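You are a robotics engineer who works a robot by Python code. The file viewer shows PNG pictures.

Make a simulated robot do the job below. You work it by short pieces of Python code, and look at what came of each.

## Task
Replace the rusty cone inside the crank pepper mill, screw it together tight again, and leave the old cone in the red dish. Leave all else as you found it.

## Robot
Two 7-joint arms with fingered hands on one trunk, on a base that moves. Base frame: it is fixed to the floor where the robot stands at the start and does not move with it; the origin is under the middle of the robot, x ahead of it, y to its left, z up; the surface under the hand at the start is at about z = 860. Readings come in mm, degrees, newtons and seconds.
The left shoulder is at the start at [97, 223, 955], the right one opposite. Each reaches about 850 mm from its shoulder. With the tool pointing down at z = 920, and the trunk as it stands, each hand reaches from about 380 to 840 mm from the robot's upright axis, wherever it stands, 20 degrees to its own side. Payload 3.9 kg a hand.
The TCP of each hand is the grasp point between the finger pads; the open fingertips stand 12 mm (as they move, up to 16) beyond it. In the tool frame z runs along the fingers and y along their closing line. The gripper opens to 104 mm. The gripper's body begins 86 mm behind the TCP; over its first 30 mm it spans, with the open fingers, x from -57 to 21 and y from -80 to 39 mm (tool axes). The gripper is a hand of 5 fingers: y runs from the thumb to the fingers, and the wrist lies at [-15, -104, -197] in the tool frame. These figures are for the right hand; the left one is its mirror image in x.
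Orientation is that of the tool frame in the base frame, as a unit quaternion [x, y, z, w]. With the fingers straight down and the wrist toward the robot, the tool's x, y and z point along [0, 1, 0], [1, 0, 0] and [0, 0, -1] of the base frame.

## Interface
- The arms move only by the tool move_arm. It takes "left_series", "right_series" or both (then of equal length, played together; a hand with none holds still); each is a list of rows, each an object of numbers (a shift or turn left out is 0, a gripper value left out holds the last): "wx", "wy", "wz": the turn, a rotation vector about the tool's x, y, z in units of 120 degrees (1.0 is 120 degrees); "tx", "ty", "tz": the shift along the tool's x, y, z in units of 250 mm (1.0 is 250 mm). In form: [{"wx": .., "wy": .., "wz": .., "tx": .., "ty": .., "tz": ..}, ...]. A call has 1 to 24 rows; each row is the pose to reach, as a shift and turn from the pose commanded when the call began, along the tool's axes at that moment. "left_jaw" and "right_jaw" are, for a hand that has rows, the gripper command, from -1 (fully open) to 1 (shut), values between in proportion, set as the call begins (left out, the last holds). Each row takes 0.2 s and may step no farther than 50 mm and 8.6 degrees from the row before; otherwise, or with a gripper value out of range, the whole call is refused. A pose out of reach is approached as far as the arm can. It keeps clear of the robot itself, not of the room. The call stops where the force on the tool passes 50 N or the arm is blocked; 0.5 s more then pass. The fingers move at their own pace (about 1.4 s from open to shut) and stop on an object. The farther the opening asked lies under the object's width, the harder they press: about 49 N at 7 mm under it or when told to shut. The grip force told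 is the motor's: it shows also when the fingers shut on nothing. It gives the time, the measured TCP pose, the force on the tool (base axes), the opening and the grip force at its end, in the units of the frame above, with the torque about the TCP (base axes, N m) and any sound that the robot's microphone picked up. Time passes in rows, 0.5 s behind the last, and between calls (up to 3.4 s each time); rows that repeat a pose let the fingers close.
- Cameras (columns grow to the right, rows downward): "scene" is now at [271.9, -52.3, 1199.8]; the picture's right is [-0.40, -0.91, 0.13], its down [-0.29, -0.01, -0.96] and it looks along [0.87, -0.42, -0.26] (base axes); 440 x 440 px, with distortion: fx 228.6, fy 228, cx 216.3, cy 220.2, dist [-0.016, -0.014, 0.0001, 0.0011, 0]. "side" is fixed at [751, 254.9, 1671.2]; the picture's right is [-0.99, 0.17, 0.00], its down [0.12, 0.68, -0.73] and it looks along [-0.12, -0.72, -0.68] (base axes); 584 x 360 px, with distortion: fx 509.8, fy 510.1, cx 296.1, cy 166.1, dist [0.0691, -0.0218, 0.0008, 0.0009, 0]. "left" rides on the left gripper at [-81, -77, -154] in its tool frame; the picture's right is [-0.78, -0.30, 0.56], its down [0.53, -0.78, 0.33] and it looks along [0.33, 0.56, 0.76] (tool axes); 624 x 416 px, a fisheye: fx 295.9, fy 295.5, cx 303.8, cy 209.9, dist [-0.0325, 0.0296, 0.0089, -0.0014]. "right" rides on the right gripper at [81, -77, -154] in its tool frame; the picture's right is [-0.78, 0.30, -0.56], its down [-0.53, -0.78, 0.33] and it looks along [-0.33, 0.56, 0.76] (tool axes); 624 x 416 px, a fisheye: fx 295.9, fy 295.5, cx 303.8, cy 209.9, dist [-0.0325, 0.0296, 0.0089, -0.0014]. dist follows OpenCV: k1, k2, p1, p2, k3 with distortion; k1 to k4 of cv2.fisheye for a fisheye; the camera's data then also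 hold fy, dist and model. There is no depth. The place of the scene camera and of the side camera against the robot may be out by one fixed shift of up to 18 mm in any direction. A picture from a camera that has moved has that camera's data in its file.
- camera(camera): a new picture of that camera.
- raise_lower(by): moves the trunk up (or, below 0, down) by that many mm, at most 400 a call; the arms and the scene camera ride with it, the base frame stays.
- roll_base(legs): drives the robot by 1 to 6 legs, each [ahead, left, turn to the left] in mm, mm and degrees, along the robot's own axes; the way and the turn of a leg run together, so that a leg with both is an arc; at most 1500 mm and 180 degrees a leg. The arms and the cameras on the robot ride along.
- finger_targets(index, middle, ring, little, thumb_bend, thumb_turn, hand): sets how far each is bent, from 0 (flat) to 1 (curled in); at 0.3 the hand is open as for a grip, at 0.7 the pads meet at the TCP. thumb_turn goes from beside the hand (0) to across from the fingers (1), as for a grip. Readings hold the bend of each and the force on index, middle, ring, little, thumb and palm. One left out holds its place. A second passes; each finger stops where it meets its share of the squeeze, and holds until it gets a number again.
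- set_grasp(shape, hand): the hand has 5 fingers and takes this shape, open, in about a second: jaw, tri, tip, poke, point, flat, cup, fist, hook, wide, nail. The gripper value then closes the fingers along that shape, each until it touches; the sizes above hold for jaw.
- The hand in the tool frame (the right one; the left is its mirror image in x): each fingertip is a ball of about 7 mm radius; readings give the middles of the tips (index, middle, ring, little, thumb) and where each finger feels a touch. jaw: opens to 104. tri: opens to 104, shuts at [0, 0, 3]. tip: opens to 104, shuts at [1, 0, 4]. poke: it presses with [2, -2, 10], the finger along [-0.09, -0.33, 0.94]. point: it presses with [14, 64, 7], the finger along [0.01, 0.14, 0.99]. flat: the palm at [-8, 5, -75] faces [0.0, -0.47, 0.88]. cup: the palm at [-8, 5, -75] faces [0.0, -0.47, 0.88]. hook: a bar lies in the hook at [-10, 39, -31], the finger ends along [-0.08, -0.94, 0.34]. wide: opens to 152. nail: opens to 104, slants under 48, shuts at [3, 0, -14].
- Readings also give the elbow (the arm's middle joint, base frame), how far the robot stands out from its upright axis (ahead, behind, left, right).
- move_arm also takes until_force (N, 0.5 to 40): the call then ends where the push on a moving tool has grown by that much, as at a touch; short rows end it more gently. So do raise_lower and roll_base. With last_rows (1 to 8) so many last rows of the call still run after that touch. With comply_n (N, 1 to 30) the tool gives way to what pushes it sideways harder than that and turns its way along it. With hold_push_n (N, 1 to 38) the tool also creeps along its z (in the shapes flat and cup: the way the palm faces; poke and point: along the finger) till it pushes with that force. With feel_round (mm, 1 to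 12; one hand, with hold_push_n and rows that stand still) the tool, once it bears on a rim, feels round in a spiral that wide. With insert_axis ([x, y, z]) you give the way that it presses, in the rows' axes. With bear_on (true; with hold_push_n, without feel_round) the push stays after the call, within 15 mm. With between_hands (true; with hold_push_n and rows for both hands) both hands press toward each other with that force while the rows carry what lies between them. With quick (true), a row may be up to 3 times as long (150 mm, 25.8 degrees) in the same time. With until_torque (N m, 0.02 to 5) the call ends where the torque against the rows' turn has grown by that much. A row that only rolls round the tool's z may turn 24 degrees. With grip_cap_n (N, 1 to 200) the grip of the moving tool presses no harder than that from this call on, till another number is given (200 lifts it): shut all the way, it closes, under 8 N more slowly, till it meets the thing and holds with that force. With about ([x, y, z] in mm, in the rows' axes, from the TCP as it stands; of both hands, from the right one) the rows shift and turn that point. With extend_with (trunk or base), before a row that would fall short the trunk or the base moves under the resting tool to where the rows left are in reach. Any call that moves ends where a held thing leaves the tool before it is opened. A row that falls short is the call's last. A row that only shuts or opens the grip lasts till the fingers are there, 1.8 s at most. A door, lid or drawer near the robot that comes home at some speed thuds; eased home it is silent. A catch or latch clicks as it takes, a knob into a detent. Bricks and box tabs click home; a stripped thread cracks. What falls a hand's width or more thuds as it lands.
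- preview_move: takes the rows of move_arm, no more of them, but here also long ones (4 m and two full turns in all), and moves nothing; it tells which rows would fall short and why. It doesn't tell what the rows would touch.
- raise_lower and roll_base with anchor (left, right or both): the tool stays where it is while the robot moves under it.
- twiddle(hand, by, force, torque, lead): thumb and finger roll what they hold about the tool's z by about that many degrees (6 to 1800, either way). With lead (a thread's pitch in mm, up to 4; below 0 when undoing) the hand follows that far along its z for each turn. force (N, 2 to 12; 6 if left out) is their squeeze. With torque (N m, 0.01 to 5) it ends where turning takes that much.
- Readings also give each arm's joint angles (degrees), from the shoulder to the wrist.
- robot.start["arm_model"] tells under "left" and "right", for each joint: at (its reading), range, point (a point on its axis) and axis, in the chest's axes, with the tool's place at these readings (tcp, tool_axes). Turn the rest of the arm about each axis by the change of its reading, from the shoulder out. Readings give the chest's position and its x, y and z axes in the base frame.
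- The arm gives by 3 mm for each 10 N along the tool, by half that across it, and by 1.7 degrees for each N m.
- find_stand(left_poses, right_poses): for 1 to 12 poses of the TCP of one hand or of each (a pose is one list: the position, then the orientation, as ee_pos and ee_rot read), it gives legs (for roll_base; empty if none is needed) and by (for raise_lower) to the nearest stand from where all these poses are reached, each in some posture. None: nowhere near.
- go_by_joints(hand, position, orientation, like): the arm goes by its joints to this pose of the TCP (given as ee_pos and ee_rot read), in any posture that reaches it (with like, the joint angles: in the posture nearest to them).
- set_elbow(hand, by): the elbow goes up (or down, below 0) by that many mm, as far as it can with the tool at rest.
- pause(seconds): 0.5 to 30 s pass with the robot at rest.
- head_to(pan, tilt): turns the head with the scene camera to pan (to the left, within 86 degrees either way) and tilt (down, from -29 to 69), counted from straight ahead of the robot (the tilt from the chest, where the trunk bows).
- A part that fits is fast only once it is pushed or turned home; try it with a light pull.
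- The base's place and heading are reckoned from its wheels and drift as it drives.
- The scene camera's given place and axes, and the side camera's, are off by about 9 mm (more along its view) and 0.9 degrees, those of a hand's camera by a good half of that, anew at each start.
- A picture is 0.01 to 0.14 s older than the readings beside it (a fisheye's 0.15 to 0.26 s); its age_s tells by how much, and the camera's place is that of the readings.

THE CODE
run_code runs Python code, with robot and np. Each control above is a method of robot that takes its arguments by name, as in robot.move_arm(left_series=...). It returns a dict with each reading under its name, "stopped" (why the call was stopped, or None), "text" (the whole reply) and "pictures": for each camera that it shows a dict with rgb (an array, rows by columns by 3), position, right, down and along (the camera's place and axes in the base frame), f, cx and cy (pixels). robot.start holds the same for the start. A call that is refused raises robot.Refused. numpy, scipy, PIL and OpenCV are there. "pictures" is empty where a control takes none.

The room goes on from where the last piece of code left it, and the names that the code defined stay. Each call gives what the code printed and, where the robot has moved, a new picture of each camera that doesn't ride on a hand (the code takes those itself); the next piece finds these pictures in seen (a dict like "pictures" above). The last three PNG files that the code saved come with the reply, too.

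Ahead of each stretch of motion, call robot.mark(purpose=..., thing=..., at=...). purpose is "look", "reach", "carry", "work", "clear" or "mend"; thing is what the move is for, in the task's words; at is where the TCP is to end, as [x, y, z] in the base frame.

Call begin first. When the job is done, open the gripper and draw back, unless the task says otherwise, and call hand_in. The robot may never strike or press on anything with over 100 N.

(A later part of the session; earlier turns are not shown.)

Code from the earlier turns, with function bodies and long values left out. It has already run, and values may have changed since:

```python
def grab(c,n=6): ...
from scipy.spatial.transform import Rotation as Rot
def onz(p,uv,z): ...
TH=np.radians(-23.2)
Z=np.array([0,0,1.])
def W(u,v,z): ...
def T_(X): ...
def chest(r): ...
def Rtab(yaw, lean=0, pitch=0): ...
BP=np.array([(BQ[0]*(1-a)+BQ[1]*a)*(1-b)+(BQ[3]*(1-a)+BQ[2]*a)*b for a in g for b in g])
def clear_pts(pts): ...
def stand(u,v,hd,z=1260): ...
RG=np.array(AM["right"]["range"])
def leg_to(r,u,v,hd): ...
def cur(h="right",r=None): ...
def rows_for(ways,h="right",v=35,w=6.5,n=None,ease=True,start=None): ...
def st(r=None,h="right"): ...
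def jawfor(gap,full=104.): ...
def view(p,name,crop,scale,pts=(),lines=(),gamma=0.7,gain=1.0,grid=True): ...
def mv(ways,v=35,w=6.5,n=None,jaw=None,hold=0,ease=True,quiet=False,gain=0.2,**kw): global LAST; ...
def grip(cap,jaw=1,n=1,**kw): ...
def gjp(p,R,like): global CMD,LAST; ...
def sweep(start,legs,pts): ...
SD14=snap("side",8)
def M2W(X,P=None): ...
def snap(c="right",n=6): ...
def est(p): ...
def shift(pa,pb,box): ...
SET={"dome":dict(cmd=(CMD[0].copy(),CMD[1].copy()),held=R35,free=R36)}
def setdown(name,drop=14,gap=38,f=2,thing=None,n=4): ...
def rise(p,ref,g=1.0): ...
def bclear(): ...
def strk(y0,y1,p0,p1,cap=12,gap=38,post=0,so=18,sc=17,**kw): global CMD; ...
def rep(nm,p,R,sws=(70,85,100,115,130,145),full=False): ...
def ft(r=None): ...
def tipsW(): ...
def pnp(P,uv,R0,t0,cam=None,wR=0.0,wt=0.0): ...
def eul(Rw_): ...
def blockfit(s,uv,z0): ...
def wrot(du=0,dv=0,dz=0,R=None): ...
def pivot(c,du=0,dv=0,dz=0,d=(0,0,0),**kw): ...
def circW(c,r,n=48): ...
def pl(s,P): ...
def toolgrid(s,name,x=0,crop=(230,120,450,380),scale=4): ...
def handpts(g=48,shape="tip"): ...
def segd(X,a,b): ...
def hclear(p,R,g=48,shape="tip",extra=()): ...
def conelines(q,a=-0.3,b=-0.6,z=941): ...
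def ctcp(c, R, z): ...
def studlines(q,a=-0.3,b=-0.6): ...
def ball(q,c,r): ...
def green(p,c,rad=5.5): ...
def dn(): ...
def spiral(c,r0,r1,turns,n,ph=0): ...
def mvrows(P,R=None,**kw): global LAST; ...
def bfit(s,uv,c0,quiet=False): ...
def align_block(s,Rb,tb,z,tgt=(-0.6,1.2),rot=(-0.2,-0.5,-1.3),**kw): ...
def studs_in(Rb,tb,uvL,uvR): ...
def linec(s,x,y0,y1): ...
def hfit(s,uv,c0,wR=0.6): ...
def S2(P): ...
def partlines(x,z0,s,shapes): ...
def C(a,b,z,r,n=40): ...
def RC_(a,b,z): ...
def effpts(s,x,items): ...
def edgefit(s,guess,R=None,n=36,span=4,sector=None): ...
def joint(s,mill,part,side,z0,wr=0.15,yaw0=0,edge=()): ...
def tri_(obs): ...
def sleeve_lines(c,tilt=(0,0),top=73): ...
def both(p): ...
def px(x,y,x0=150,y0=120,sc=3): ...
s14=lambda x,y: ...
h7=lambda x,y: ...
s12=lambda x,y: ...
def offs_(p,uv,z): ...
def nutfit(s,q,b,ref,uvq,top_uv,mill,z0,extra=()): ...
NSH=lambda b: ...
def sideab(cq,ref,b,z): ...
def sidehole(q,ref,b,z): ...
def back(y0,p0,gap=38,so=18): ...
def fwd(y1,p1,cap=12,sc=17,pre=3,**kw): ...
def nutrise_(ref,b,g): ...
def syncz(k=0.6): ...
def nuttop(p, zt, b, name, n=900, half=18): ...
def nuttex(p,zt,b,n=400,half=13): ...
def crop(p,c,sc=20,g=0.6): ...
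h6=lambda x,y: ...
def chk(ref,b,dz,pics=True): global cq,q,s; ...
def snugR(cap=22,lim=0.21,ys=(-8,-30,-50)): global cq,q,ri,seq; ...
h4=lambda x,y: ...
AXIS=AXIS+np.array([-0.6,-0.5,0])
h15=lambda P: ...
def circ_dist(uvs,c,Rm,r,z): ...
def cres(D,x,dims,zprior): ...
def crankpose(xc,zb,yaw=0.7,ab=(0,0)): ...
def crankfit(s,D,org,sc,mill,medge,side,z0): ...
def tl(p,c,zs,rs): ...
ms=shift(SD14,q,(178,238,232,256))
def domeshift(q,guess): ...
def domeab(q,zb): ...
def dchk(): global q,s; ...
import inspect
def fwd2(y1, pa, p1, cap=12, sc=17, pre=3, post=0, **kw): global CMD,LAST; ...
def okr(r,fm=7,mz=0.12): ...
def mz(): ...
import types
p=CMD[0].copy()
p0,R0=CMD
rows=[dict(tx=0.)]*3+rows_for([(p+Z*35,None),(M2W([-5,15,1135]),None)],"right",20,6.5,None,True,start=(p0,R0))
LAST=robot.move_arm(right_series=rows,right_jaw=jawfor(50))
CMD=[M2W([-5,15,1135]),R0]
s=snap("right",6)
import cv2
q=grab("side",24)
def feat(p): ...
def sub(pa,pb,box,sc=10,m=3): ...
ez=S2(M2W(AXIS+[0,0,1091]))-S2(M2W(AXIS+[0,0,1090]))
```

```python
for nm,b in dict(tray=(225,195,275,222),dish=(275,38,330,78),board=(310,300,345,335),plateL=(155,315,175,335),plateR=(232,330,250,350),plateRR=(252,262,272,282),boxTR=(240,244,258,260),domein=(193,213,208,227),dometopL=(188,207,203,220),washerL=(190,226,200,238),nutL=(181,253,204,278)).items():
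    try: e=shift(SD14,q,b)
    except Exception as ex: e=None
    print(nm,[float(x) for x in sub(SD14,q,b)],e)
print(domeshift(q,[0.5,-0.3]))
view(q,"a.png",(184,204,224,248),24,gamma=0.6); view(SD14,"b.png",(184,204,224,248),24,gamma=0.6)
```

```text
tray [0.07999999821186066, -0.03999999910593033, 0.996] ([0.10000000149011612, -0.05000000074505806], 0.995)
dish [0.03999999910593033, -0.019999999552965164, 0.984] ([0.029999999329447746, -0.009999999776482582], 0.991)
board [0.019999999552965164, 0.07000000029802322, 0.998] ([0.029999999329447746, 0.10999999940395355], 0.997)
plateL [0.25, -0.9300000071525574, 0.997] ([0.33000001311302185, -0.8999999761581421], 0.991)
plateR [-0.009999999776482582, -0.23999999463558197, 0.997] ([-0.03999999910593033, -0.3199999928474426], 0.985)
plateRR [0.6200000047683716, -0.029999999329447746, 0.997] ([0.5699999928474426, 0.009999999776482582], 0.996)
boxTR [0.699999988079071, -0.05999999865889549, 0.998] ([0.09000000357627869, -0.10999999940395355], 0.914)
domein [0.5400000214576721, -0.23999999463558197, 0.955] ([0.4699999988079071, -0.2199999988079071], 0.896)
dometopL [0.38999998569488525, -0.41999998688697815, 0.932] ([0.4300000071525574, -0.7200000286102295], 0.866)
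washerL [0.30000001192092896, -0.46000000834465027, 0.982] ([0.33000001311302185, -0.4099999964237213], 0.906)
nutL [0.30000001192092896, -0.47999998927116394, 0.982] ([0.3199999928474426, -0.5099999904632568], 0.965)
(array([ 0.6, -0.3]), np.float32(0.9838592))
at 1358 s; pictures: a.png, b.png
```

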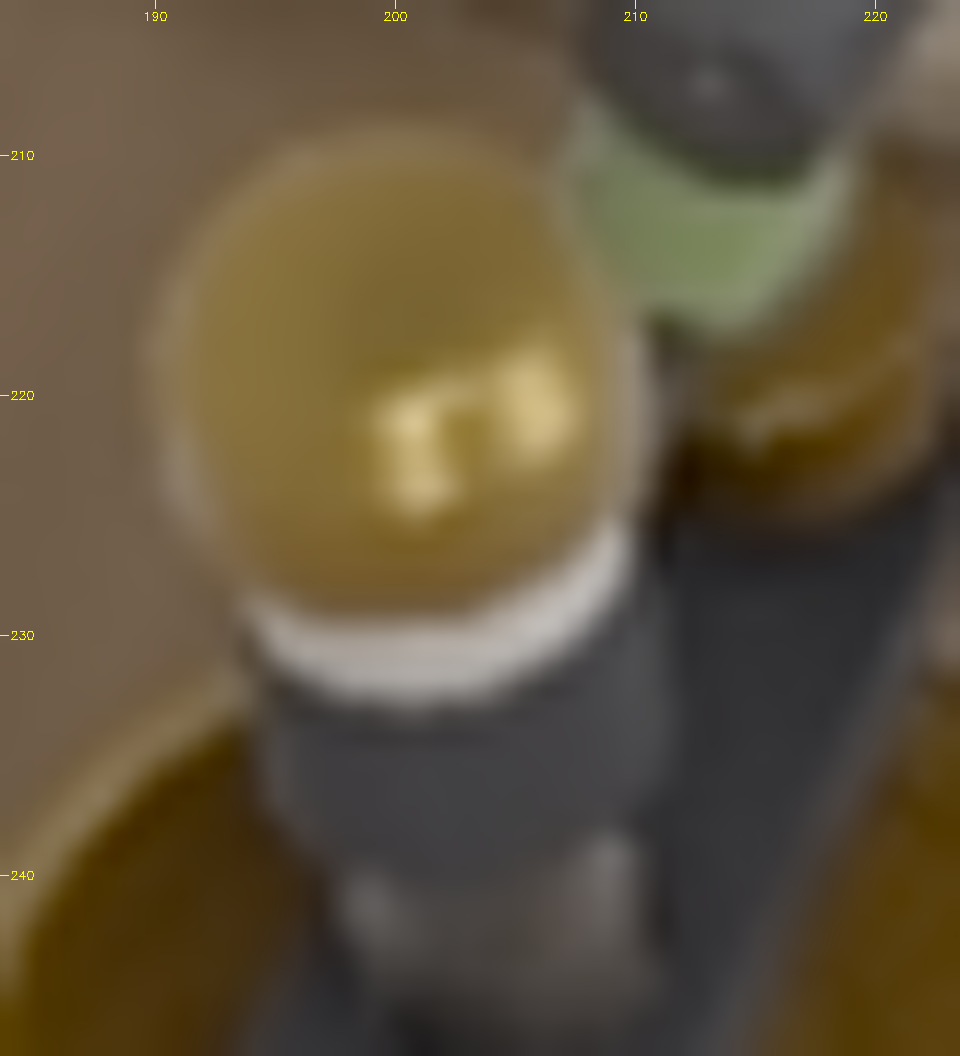

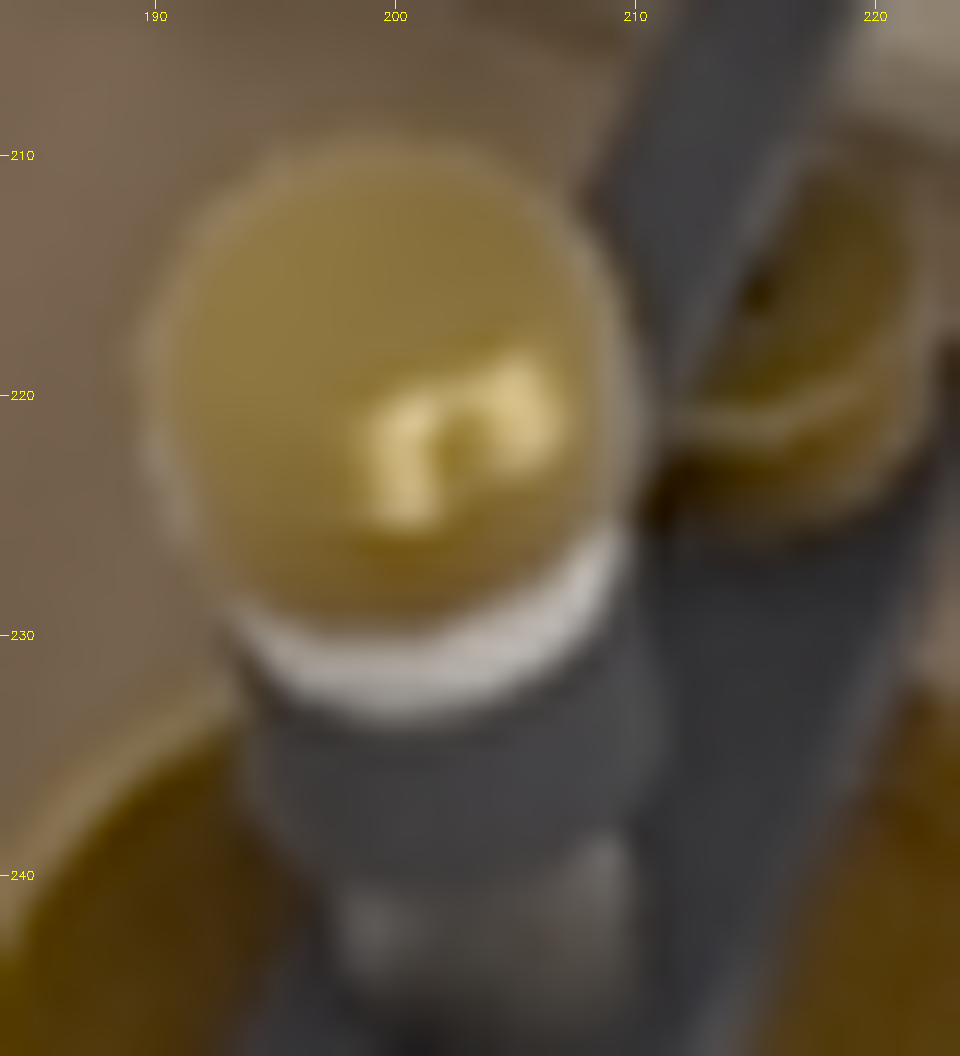

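```python
oc=SET["old cone"]; print(oc["free"].keys()); print(T_(est(oc["free"])[0]),T_(est(oc["held"])[0]))
cp,cR=chest(LAST)
po,Ro=oc["cmd"]
print("cone now by hand cam", T_(onz(s,(53.7,362.5),868)) )
ways=[(W(420,-170,1130),Rtab(-8,-20)),(W(345,-70,1040),Rtab(4,-55)),(W(326.6,-39.6,960),Ro),(W(326.6,-39.6,905),Ro)]
for i,(p,R) in enumerate(ways): rep("w%d"%i,p,R,(60,75,90,105,120,135),full=False); print(hclear(p,R,50,"tip",extra=[("nutL",M2W([0,47.8,1010]),M2W([0,47.8,1035]),16),("dome",M2W([0,0,1060]),M2W([0,0,1080]),16)]))
rep("grip",po,Ro,(60,75,90,105,120,135))
rows=rows_for(ways,"right",35,6.5,None,True,start=tuple(CMD)); print(len(rows))
print(robot.preview_move(right_series=rows)["text"])
view(oc["free"],"a.png",(200,160,400,340),5,gamma=0.7); view(oc["held"],"b.png",(200,160,400,340),5,gamma=0.7)
```

```text
dict_keys(['position', 'right', 'down', 'along', 'f', 'cx', 'cy', 'fy', 'dist', 'model', 'age_s', 'rgb', 'tcp', 'R', 'tips', 't', 'cmd'])
[327.9 -41.2 869.4] [327.3 -39.9 869.9]
cone now by hand cam [324.4 -34.4 868. ]
w0             472  | 209/  3(j3) | 209/ 24(j3) | 194/ 43(j6) | 171/ 34(j6) | 149/ 26(j6) | 135/ 20(j6) 
{'board': 144, 'studL': 87, 'studR': 136, 'shaft': 67, 'zmin': 1119, 'nutL': 69, 'dome': 55}
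w1             348  | 224/ 11(j3) | 194/ 19(j6) | 177/ 15(j6) | 169/ 13(j6) | 168/ 13(j6) | 178/ 15(j6) 
{'board': 175, 'studL': 136, 'studR': 221, 'shaft': 176, 'zmin': 1030, 'nutL': 122, 'dome': 165}
w2             382  | 179/  7(j6) | 155/  5(j6) | 152/  6(j6) | 161/ 10(j6) | 179/ 16(j6) | 208/ 24(j6) 
{'board': 209, 'studL': 172, 'studR': 257, 'shaft': 213, 'zmin': 910, 'nutL': 166, 'dome': 223}
w3             418  | 168/  9(j6) | 152/  8(j6) | 151/ 10(j6) | 164/ 14(j6) | 186/ 21(j6) | 217/ 29(j6) 
{'board': 226, 'studL': 176, 'studR': 260, 'shaft': 216, 'zmin': 855, 'nutL': 188, 'dome': 250}
grip           443  | 169/ 11(j6) | 153/ 10(j6) | 154/ 13(j6) | 167/ 17(j6) | 190/ 24(j6) | 221/ 32(j6) 
15
every row is in reach
right fingertips at the last pose, as now bent (base frame): [[801.0, -46.0, 894.0], [800.0, -51.0, 910.0], [775.0, 9.0, 944.0], [775.0, 11.0, 956.0], [738.0, -31.0, 902.0]]
at 1358 s; pictures: scene, side, a.png, b.png
```

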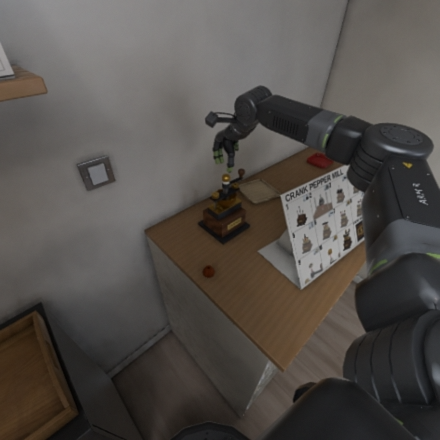

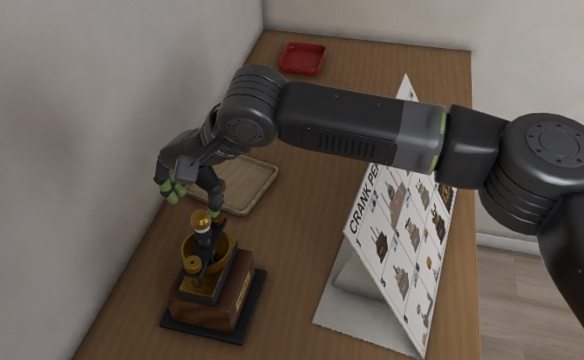

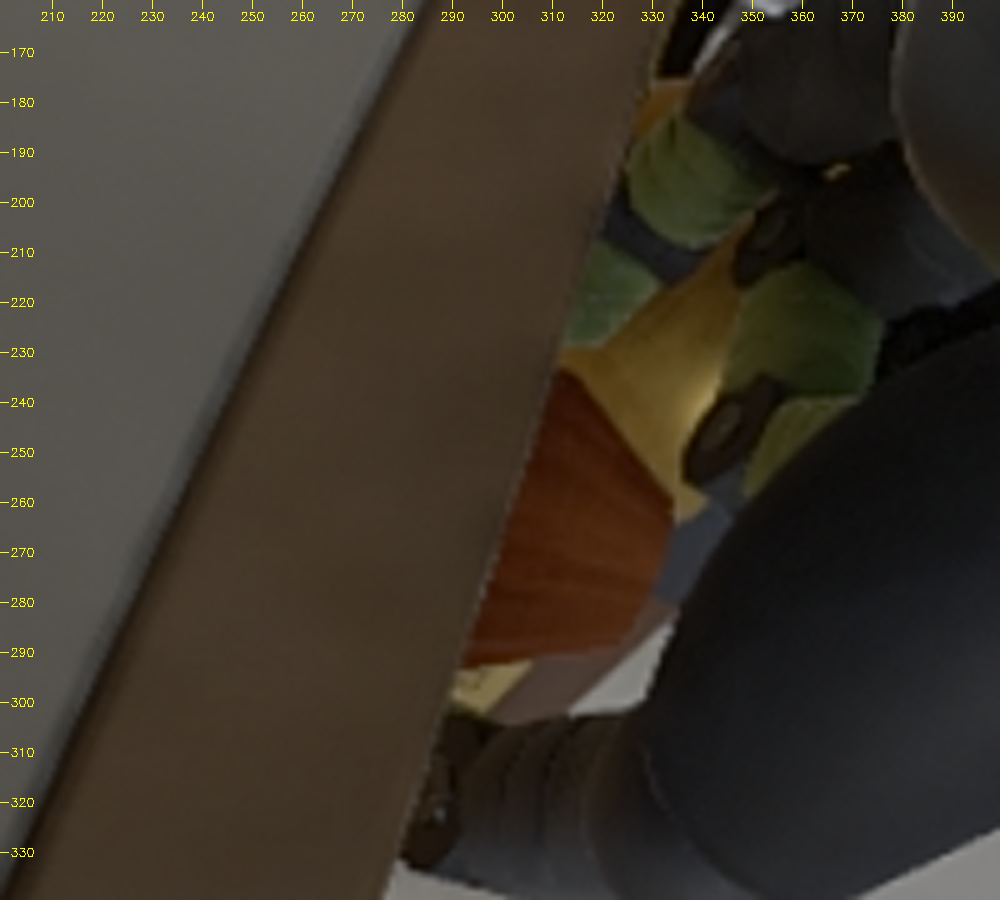

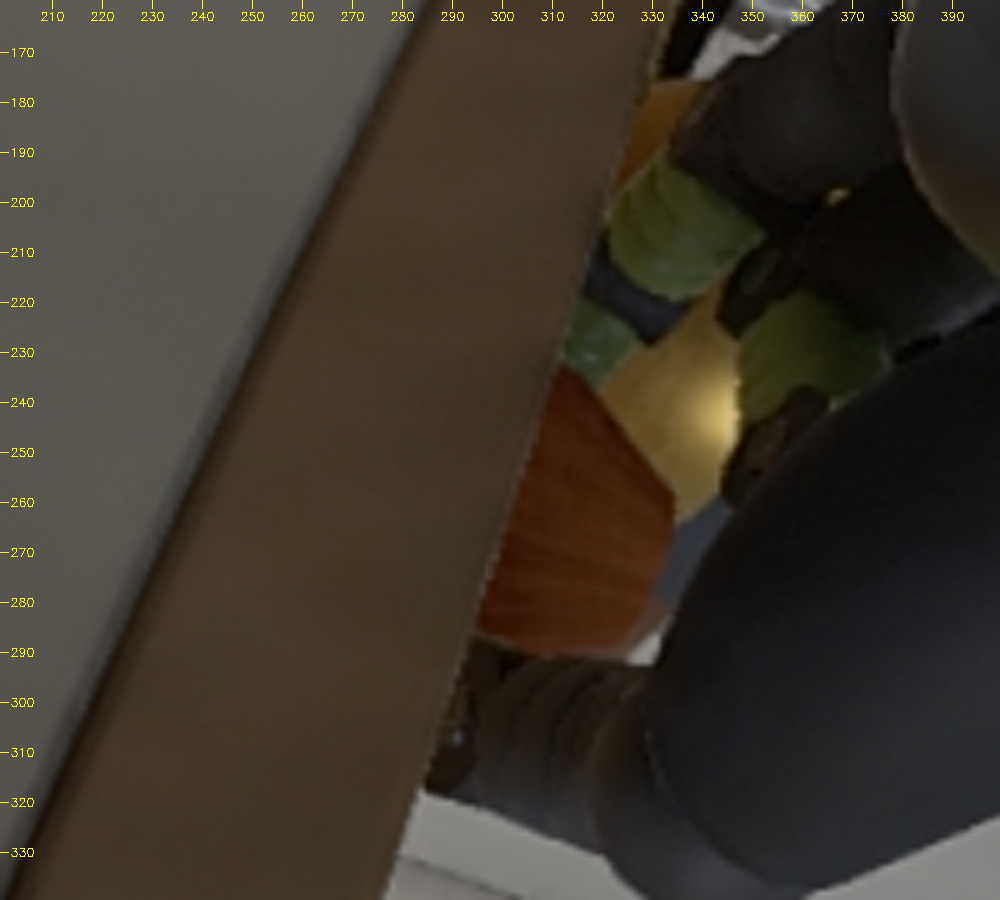

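```python
robot.mark(purpose="reach",thing="old cone",at=po.tolist())
LAST=robot.set_grasp(shape="tip",hand="right")
ways=[(W(420,-170,1130),Rtab(-8,-20)),(W(345,-70,1040),Rtab(4,-55)),(W(326.6,-39.6,960),Ro),(W(326.6,-39.6,910),Ro)]
r=mv(ways,v=35,w=6.5,jaw=jawfor(52),hold=1)
s=snap("right",8); print(T_(est(s)[0]),T_(CMD[0]))
cO=est(oc["held"])[0]+est(oc["held"])[1]@np.array([0.4,-0.8,3.5]); print(T_(cO))
view(s,"a.png",(170,140,400,340),5,gamma=0.6)
```

```text
t 1362.5 stop: None | tcp [332.8 -37.1 908.4] F [ 0.1 -0.6 -0.1] M [0.0, 0.0, -0.01] gap 50.3 grip 0.0 ff [0.0, 0.0, 0.0, 0.0, 0.0, 0.0]
   q [74.9, 31.9, -128.3, 104.5, 3.9, -106.8, 60.0] sw 67 board 163 elbow [ 153.2  -94.7 1180.4] chestz 1266.6
   >> right joints allow a turn about the tool's z of: [130.0, -180.0]
[332.3 -36.9 908. ] [327.8 -39.1 909.7]
[326.9 -43.2 868.5]
at 1362 s; pictures: scene, side, a.png
```

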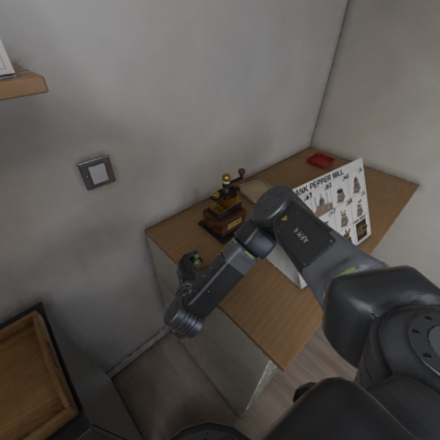

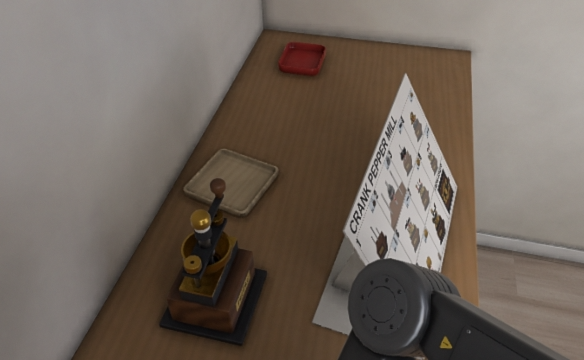

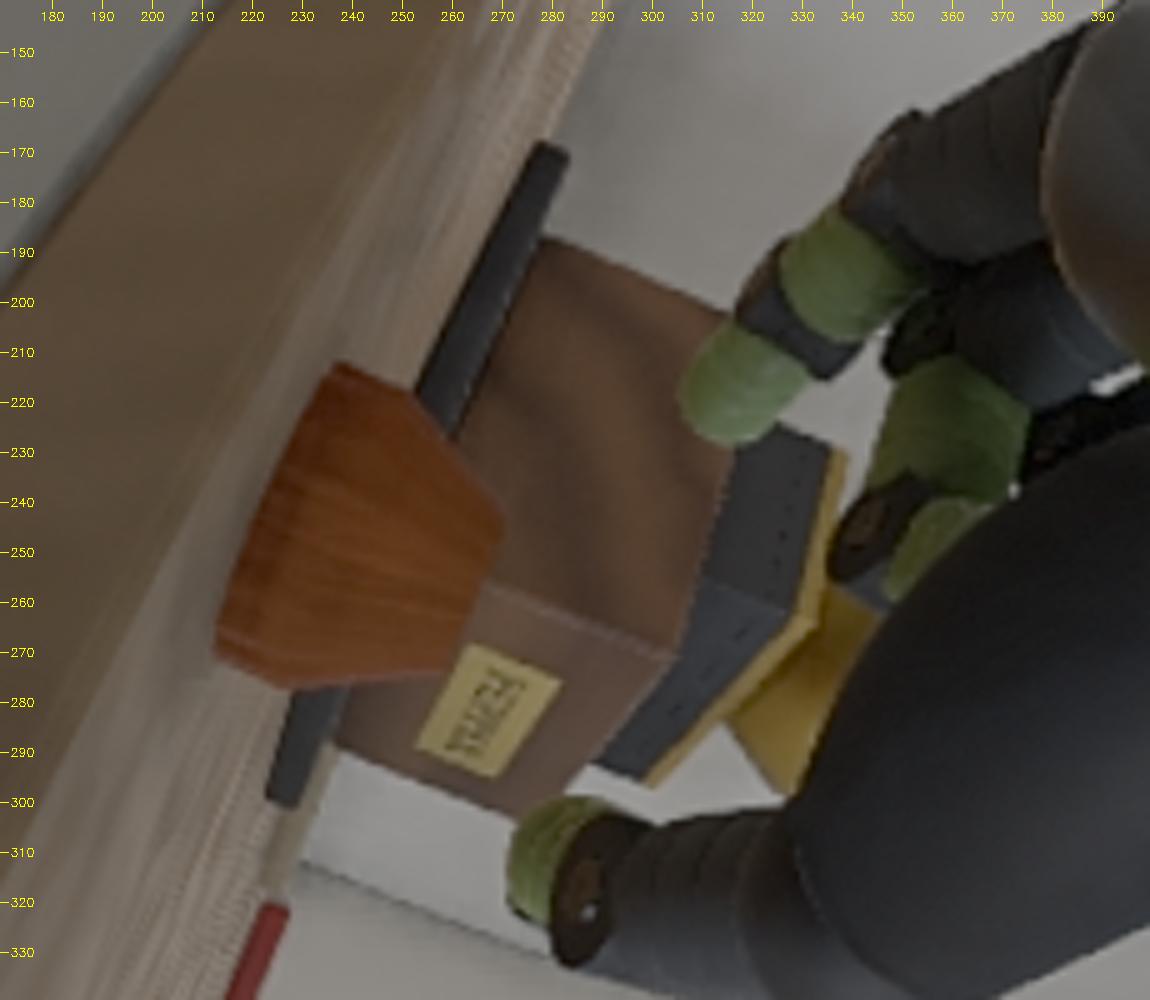

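```python
pe,Re=est(s); print(Rot.from_matrix(Ro.T@Re).as_rotvec(degrees=True), Rot.from_matrix(Ro.T@cur()[1]).as_rotvec(degrees=True), Rot.from_matrix(Ro.T@est(oc["held"])[1]).as_rotvec(degrees=True))
L=tl(s,(326.9,-43.2),(861,870,887),(19.6,19.6,10.5))
view(s,"a.png",(195,195,290,295),10,lines=L,gamma=0.6)
L=tl(oc["free"],(326.9,-43.2),(861,870,887),(19.6,19.6,10.5))
view(oc["free"],"b.png",(260,210,355,310),10,lines=L,gamma=0.6)
print(RG)
```

```text
[-0.2 -0.2  0.6] [-0.2 -0.3  0.6] [ 0.1 -0.  -0.1]
[[ -66.  170.]
 [ -23.  147.]
 [-147.  147.]
 [   2.  144.]
 [-164.  164.]
 [-115.  115.]
 [-172.  172.]]
at 1362 s; pictures: a.png, b.png
```

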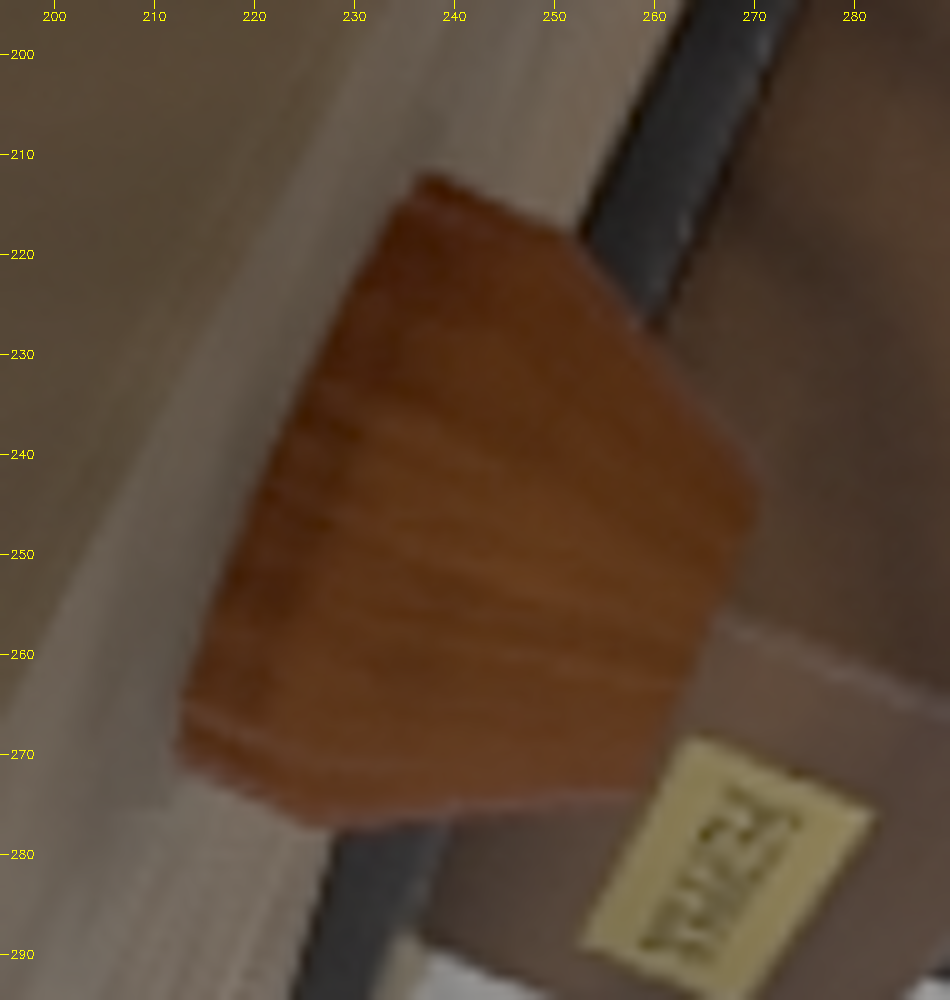

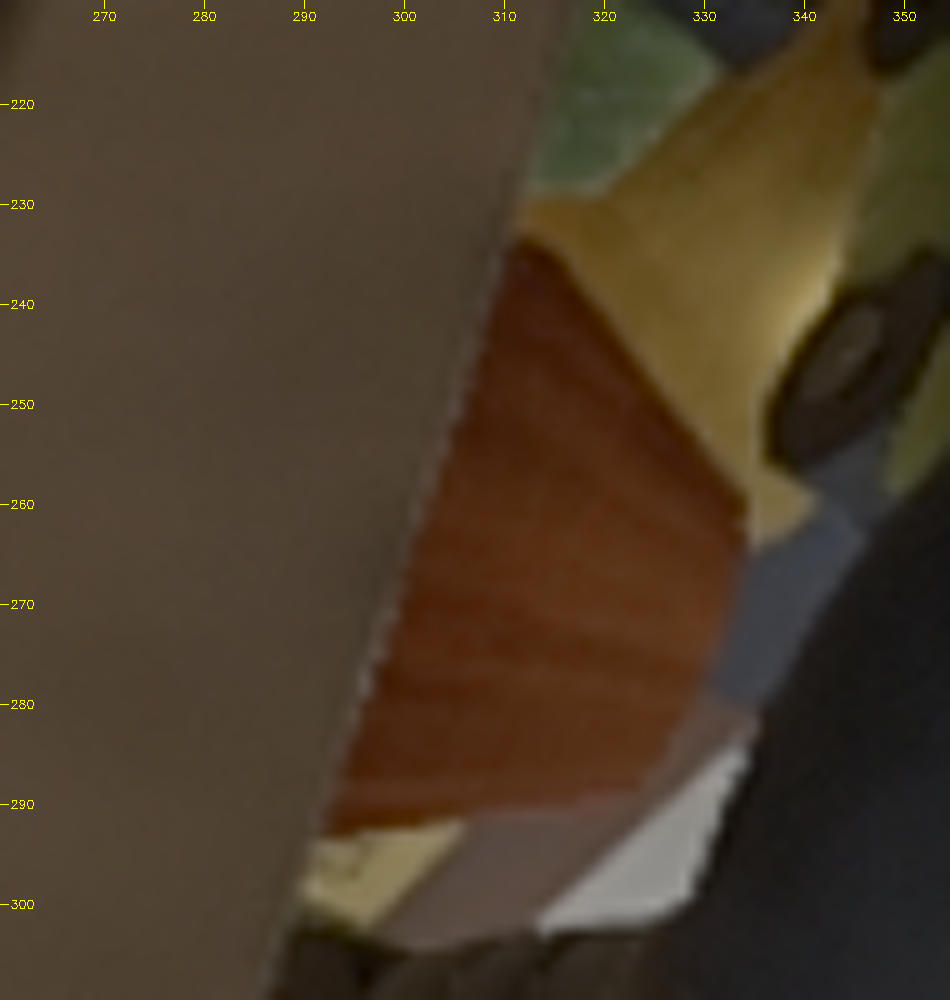

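```python
L=tl(s,(326.9,-43.2),(1.3,10.3,27.3),(19.6,19.6,10.5))
view(s,"a.png",(195,195,290,295),10,lines=L,gamma=0.6)
L=tl(oc["free"],(326.9,-43.2),(1.3,10.3,27.3),(19.6,19.6,10.5))
view(oc["free"],"b.png",(260,210,355,310),10,lines=L,gamma=0.6)
```

```text
at 1362 s; pictures: a.png, b.png
```

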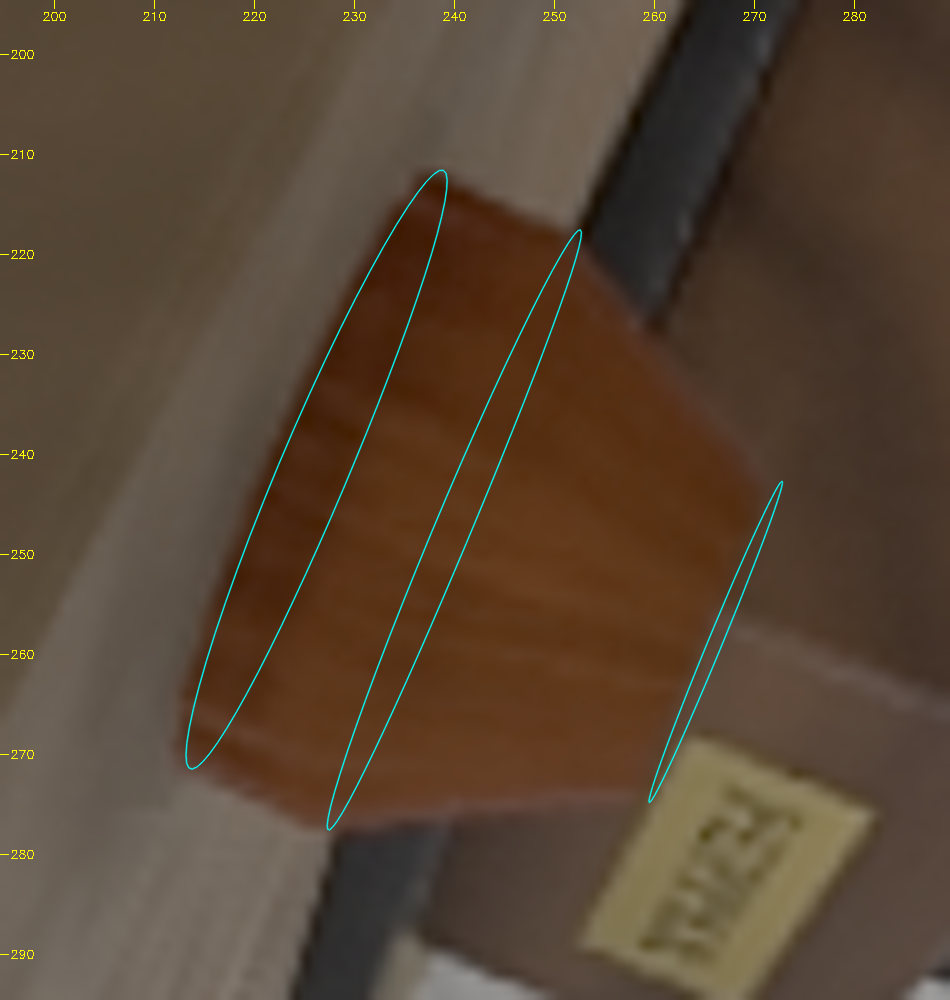

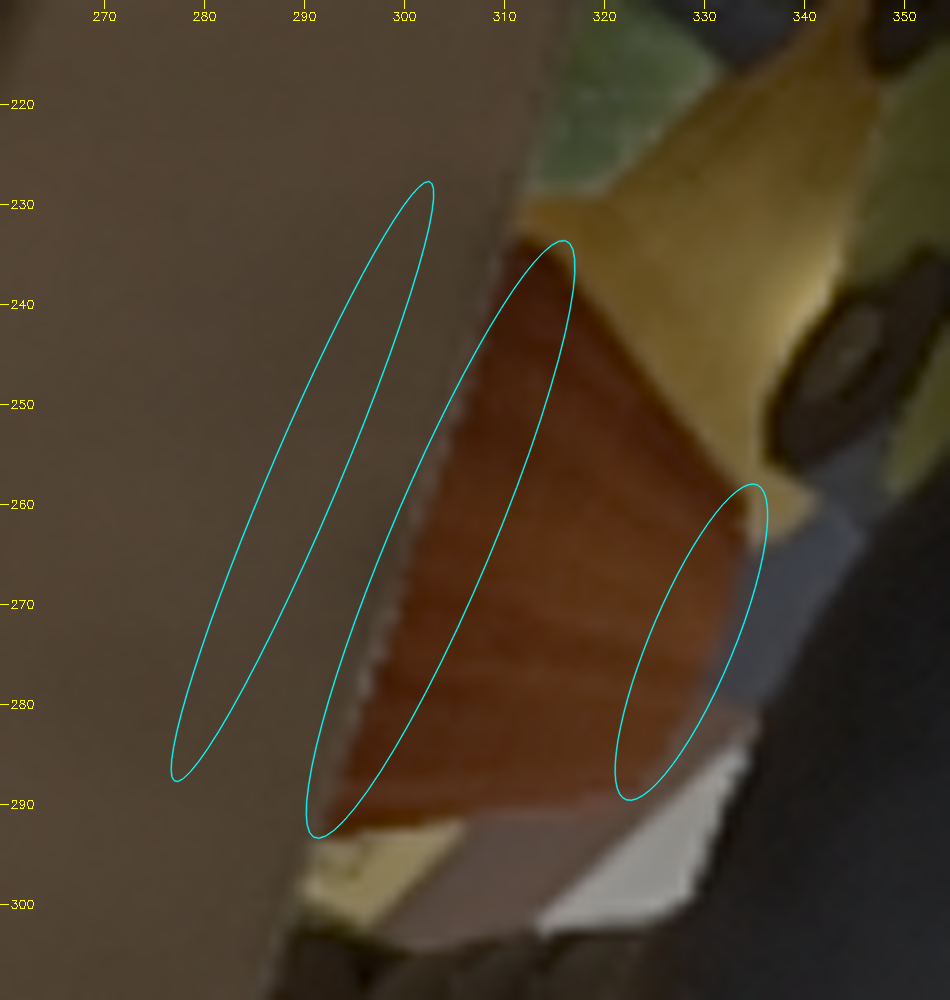

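```python
CMD=[pe.copy(),Re.copy()]
r=mv([(W(327.3,-39.9,888),Ro),(W(327.3,-39.9,876),Ro)],v=10,hold=1,gain=0,jaw=jawfor(52))
s=snap("right",6); print(T_(est(s)[0]))
L=tl(s,(326.9,-43.2),(1.3,10.3,27.3),(19.6,19.6,10.5))
view(s,"a.png",(240,190,370,330),7,lines=L,gamma=0.6)
```

```text
t 1363.9 stop: None | tcp [326.2 -41.4 874. ] F [-1.1  0.2  0.6] M [0.01, 0.04, 0.01] gap 50.3 grip 0.1 ff [0.0, 0.0, 0.0, 0.0, 0.1, 0.0]
   q [68.6, 32.3, -125.7, 100.3, -0.1, -105.1, 59.5] sw 69 board 159 elbow [ 137.3  -95.5 1149.4] chestz 1266.3
   >> right joints allow a turn about the tool's z of: [20.0, -190.0]
[325.  -41.  874.3]
at 1364 s; pictures: scene, side, a.png
```

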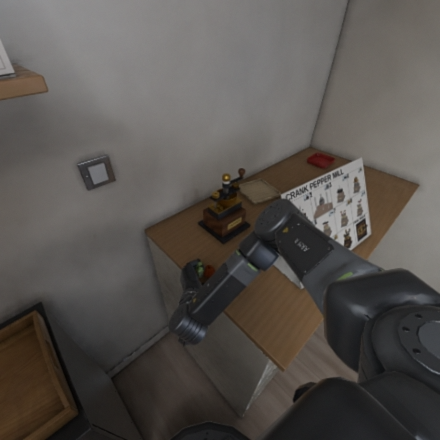

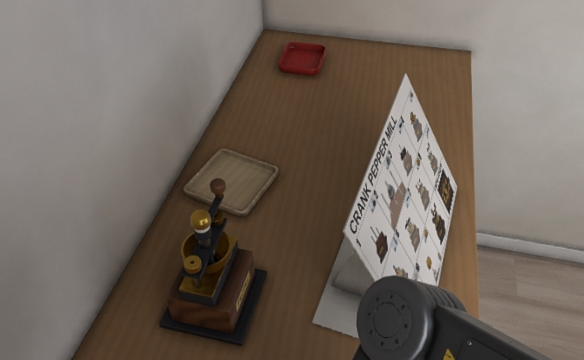

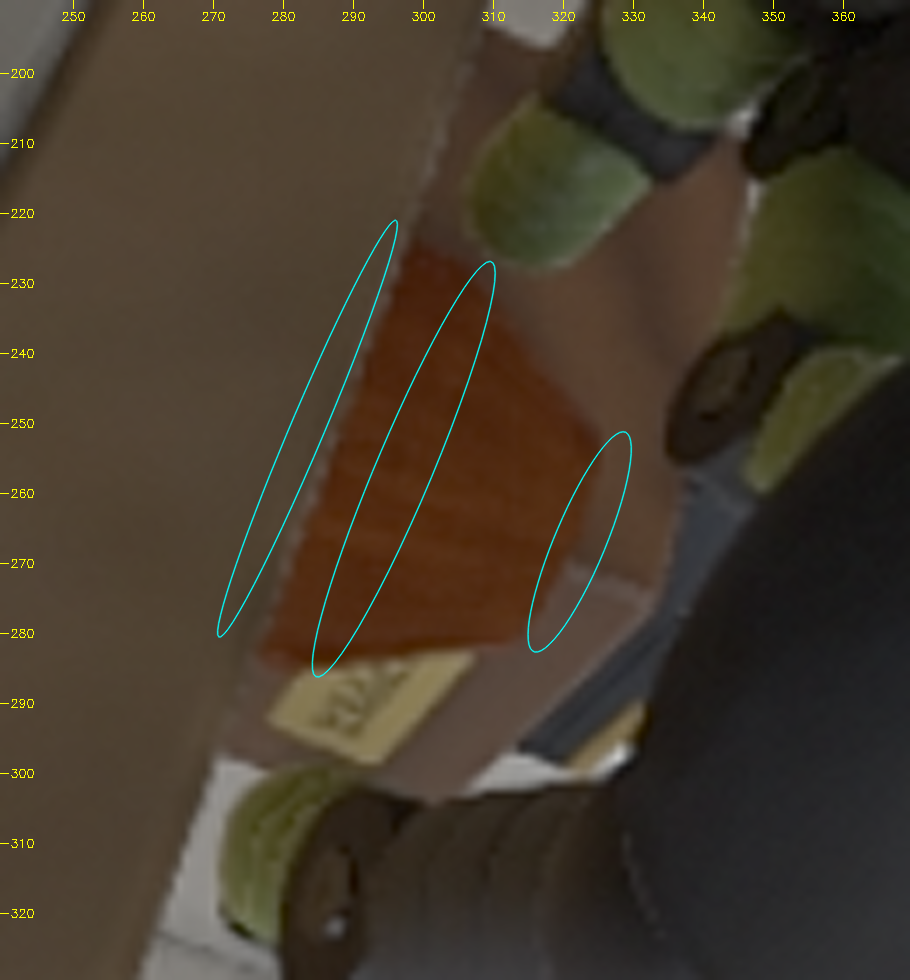

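```python
CMD[0]=CMD[0]+0.6*(est(s)[0]-CMD[0])
r=mv([(W(327.4,-39.9,865.5),Ro)],n=5,ease=False,gain=0,until_force=2,hold=1)
s=snap("right",6); print(T_(est(s)[0]),T_(CMD[0]),tipsW() if False else "")
L=tl(s,(326.9,-43.2),(1.3,10.3,27.3),(19.6,19.6,10.5))
view(s,"a.png",(240,190,370,330),7,lines=L,gamma=0.6); view(oc["free"],"b.png",(240,190,370,330),7,gamma=0.6)
```

```text
t 1365.3 stop: None | tcp [327.  -39.5 867.6] F [-0.5  0.1  1.3] M [-0.04, 0.01, 0.01] gap 50.2 grip 0.1 ff [0.8, 0.0, 0.0, 0.0, 0.7, 0.1]
   q [67.6, 31.6, -125.5, 98.5, -0.4, -104.4, 59.9] sw 69 board 160 elbow [ 139.3  -94.2 1143.7] chestz 1266.3
   >> right_touch: [[5.6, 33.1, 6.6], -, -, -, [5.4, -33.1, 4.4]]
   >> right joints allow a turn about the tool's z of: [20.0, -190.0]
[326.7 -39.5 867.3] [327.4 -39.9 865.5]
at 1365 s; pictures: scene, side, a.png, b.png
```

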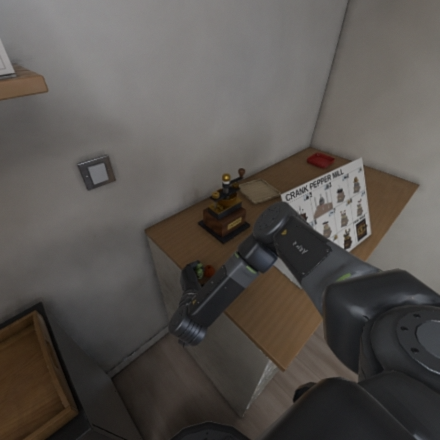

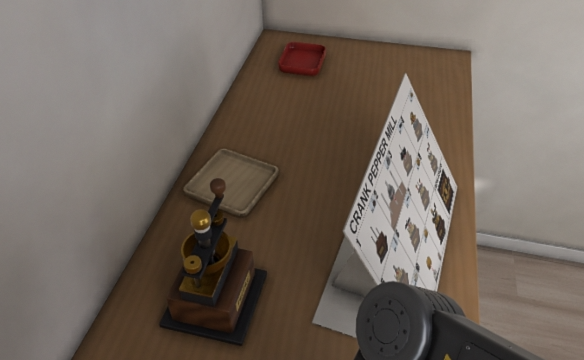

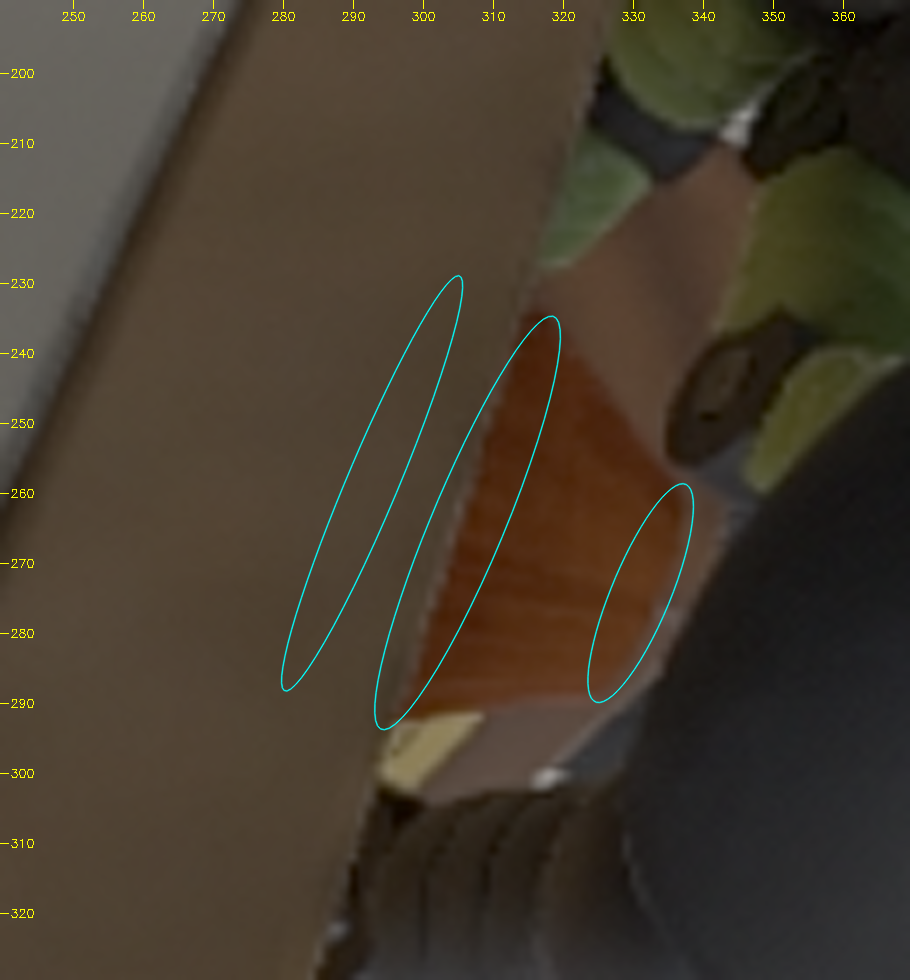

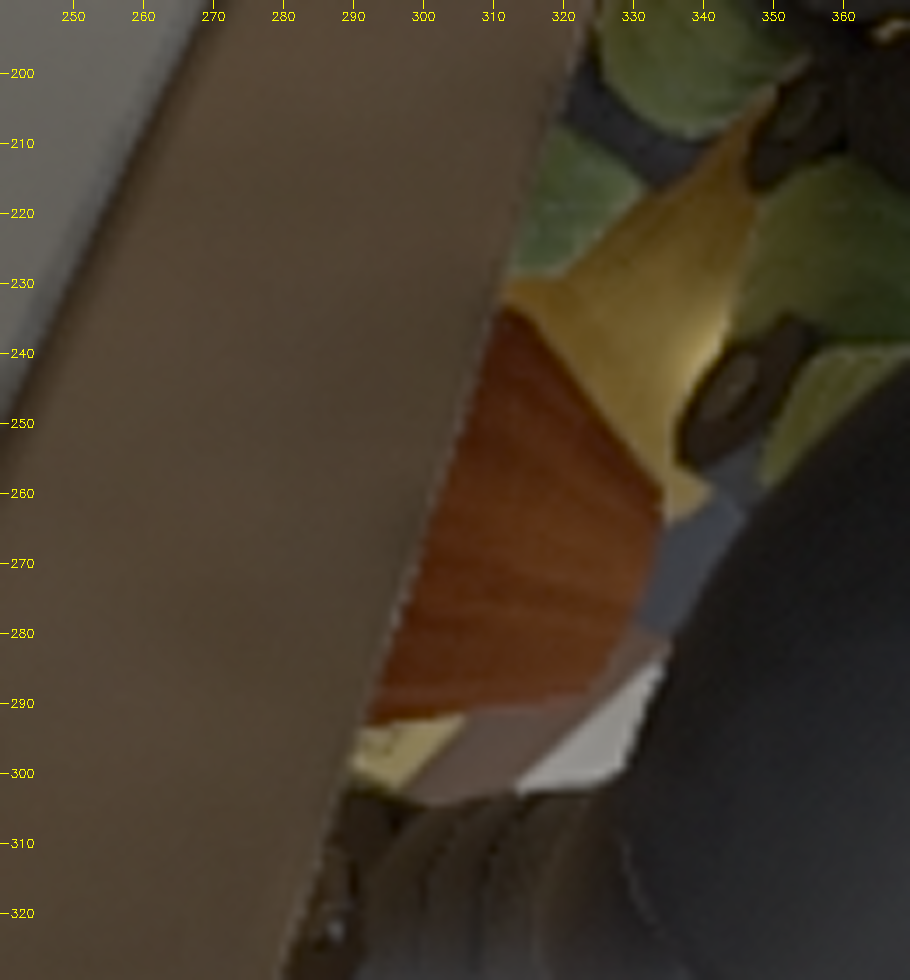

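```python
r=grip(12,n=8)
s=snap("right",6); print(T_(est(s)[0]),LAST["right_touch"])
view(s,"a.png",(240,190,370,330),7,lines=tl(s,(326.9,-43.2),(1.3,10.3,27.3),(19.6,19.6,10.5)),gamma=0.6)
```

```text
t 1367.4 stop: None | tcp [326.9 -39.5 867.5] F [-0.7 -0.2  2. ] M [-0.01, 0.01, -0.08] gap 32.6 grip 5.4 ff [5.5, 0.1, 0.0, 0.1, 5.5, 0.0]
   q [67.6, 31.6, -125.5, 98.5, -0.4, -104.4, 59.9] sw 69 board 160 elbow [ 139.3  -94.2 1143.7] chestz 1266.3
   >> right_touch: [[0.9, 19.7, 3.9], -, -, -, [-0.2, -19.2, 3.3]]
   >> right joints allow a turn about the tool's z of: [20.0, -190.0]
   tips [0.7, 23.6, 4.6] [-0.7, -25.2, 2.3]
[326.5 -39.5 867.2] [[0.9, 19.7, 3.9], None, None, None, [-0.2, -19.2, 3.3]]
at 1367 s; pictures: scene, side, a.png
```

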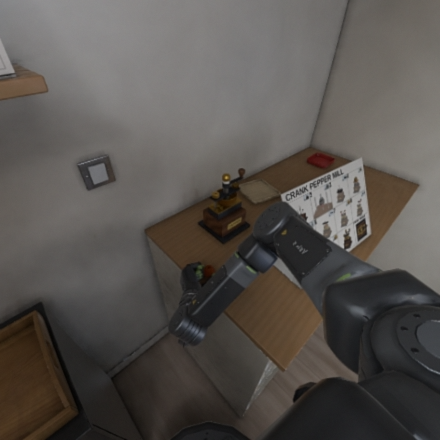

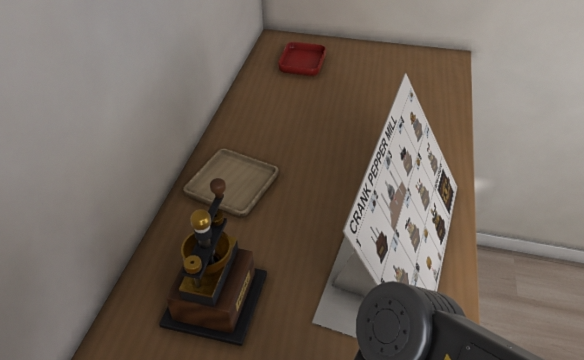

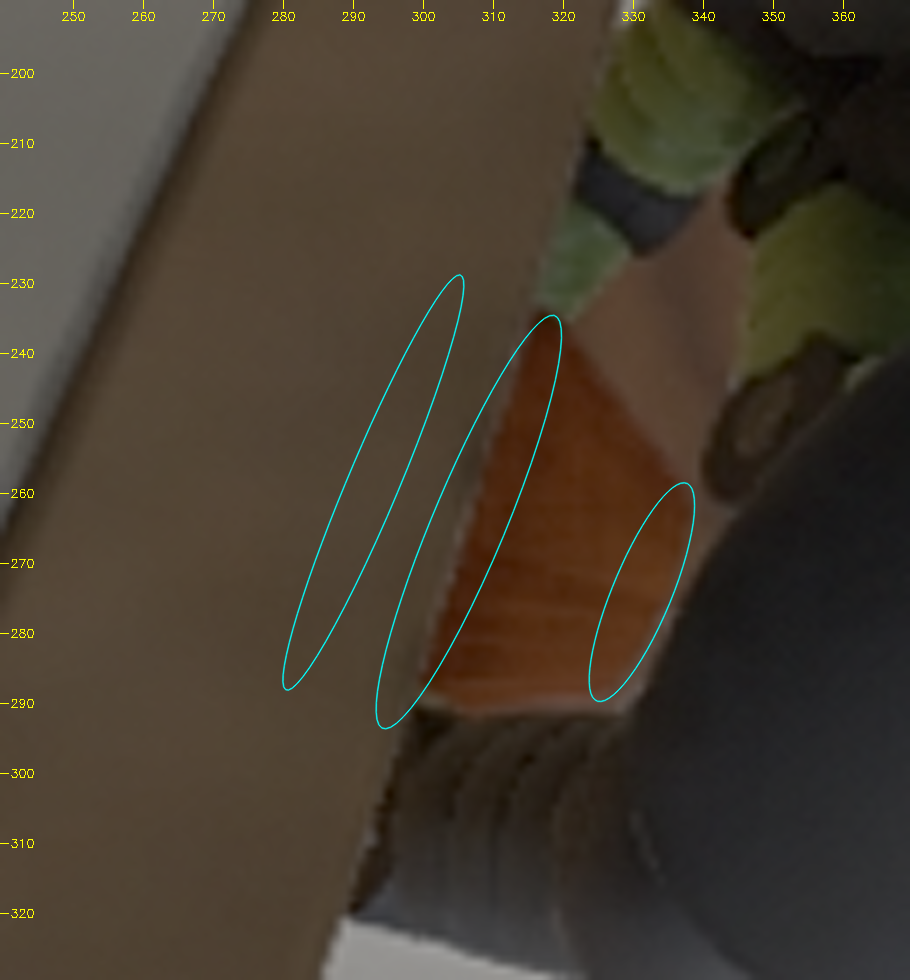

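```python
seenst=set()
def scan(o,nm,d=0):
    if isinstance(o,dict):
        if "robot x, y, heading" in o:
            x,y,h=o["robot x, y, heading"]; key=(round(x),round(y),round(h))
            if key not in seenst:
                seenst.add(key); print(nm,o.get("time"),T_(np.array([x,y,0.]))[:2],round(h-np.degrees(TH),1),o.get("stands out"),o["chest position"][2])
        elif d<2:
            for k,v in o.items(): scan(v,nm+"."+str(k),d+1)
    elif isinstance(o,(list,tuple)) and d<2 and len(o)<50:
        for i,v in enumerate(o): scan(v,nm+"[%d]"%i,d+1)
for k,v in list(globals().items()):
    if not k.startswith("__"): scan(v,k)
scan(robot.start,"start")
print(np.degrees(TH)); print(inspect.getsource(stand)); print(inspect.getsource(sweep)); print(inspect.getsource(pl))
print(T_(BP).min(0) if False else (BP.min(0),BP.max(0)))
print(T_(np.array(LAST["left_ee_pos"])),T_(np.array(LAST["left_elbow"])))
q=grab("scene",8); view(q,"a.png",(0,0,440,440),2.4,gamma=0.6)
```

```text
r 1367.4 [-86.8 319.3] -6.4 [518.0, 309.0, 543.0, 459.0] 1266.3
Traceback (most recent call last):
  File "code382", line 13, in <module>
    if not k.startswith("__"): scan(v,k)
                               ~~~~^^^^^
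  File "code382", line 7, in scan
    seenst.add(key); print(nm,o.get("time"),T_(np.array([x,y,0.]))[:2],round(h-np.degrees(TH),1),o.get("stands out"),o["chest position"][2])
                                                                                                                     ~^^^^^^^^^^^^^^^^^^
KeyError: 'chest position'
at 1367 s; pictures: none, as the robot has not moved
```

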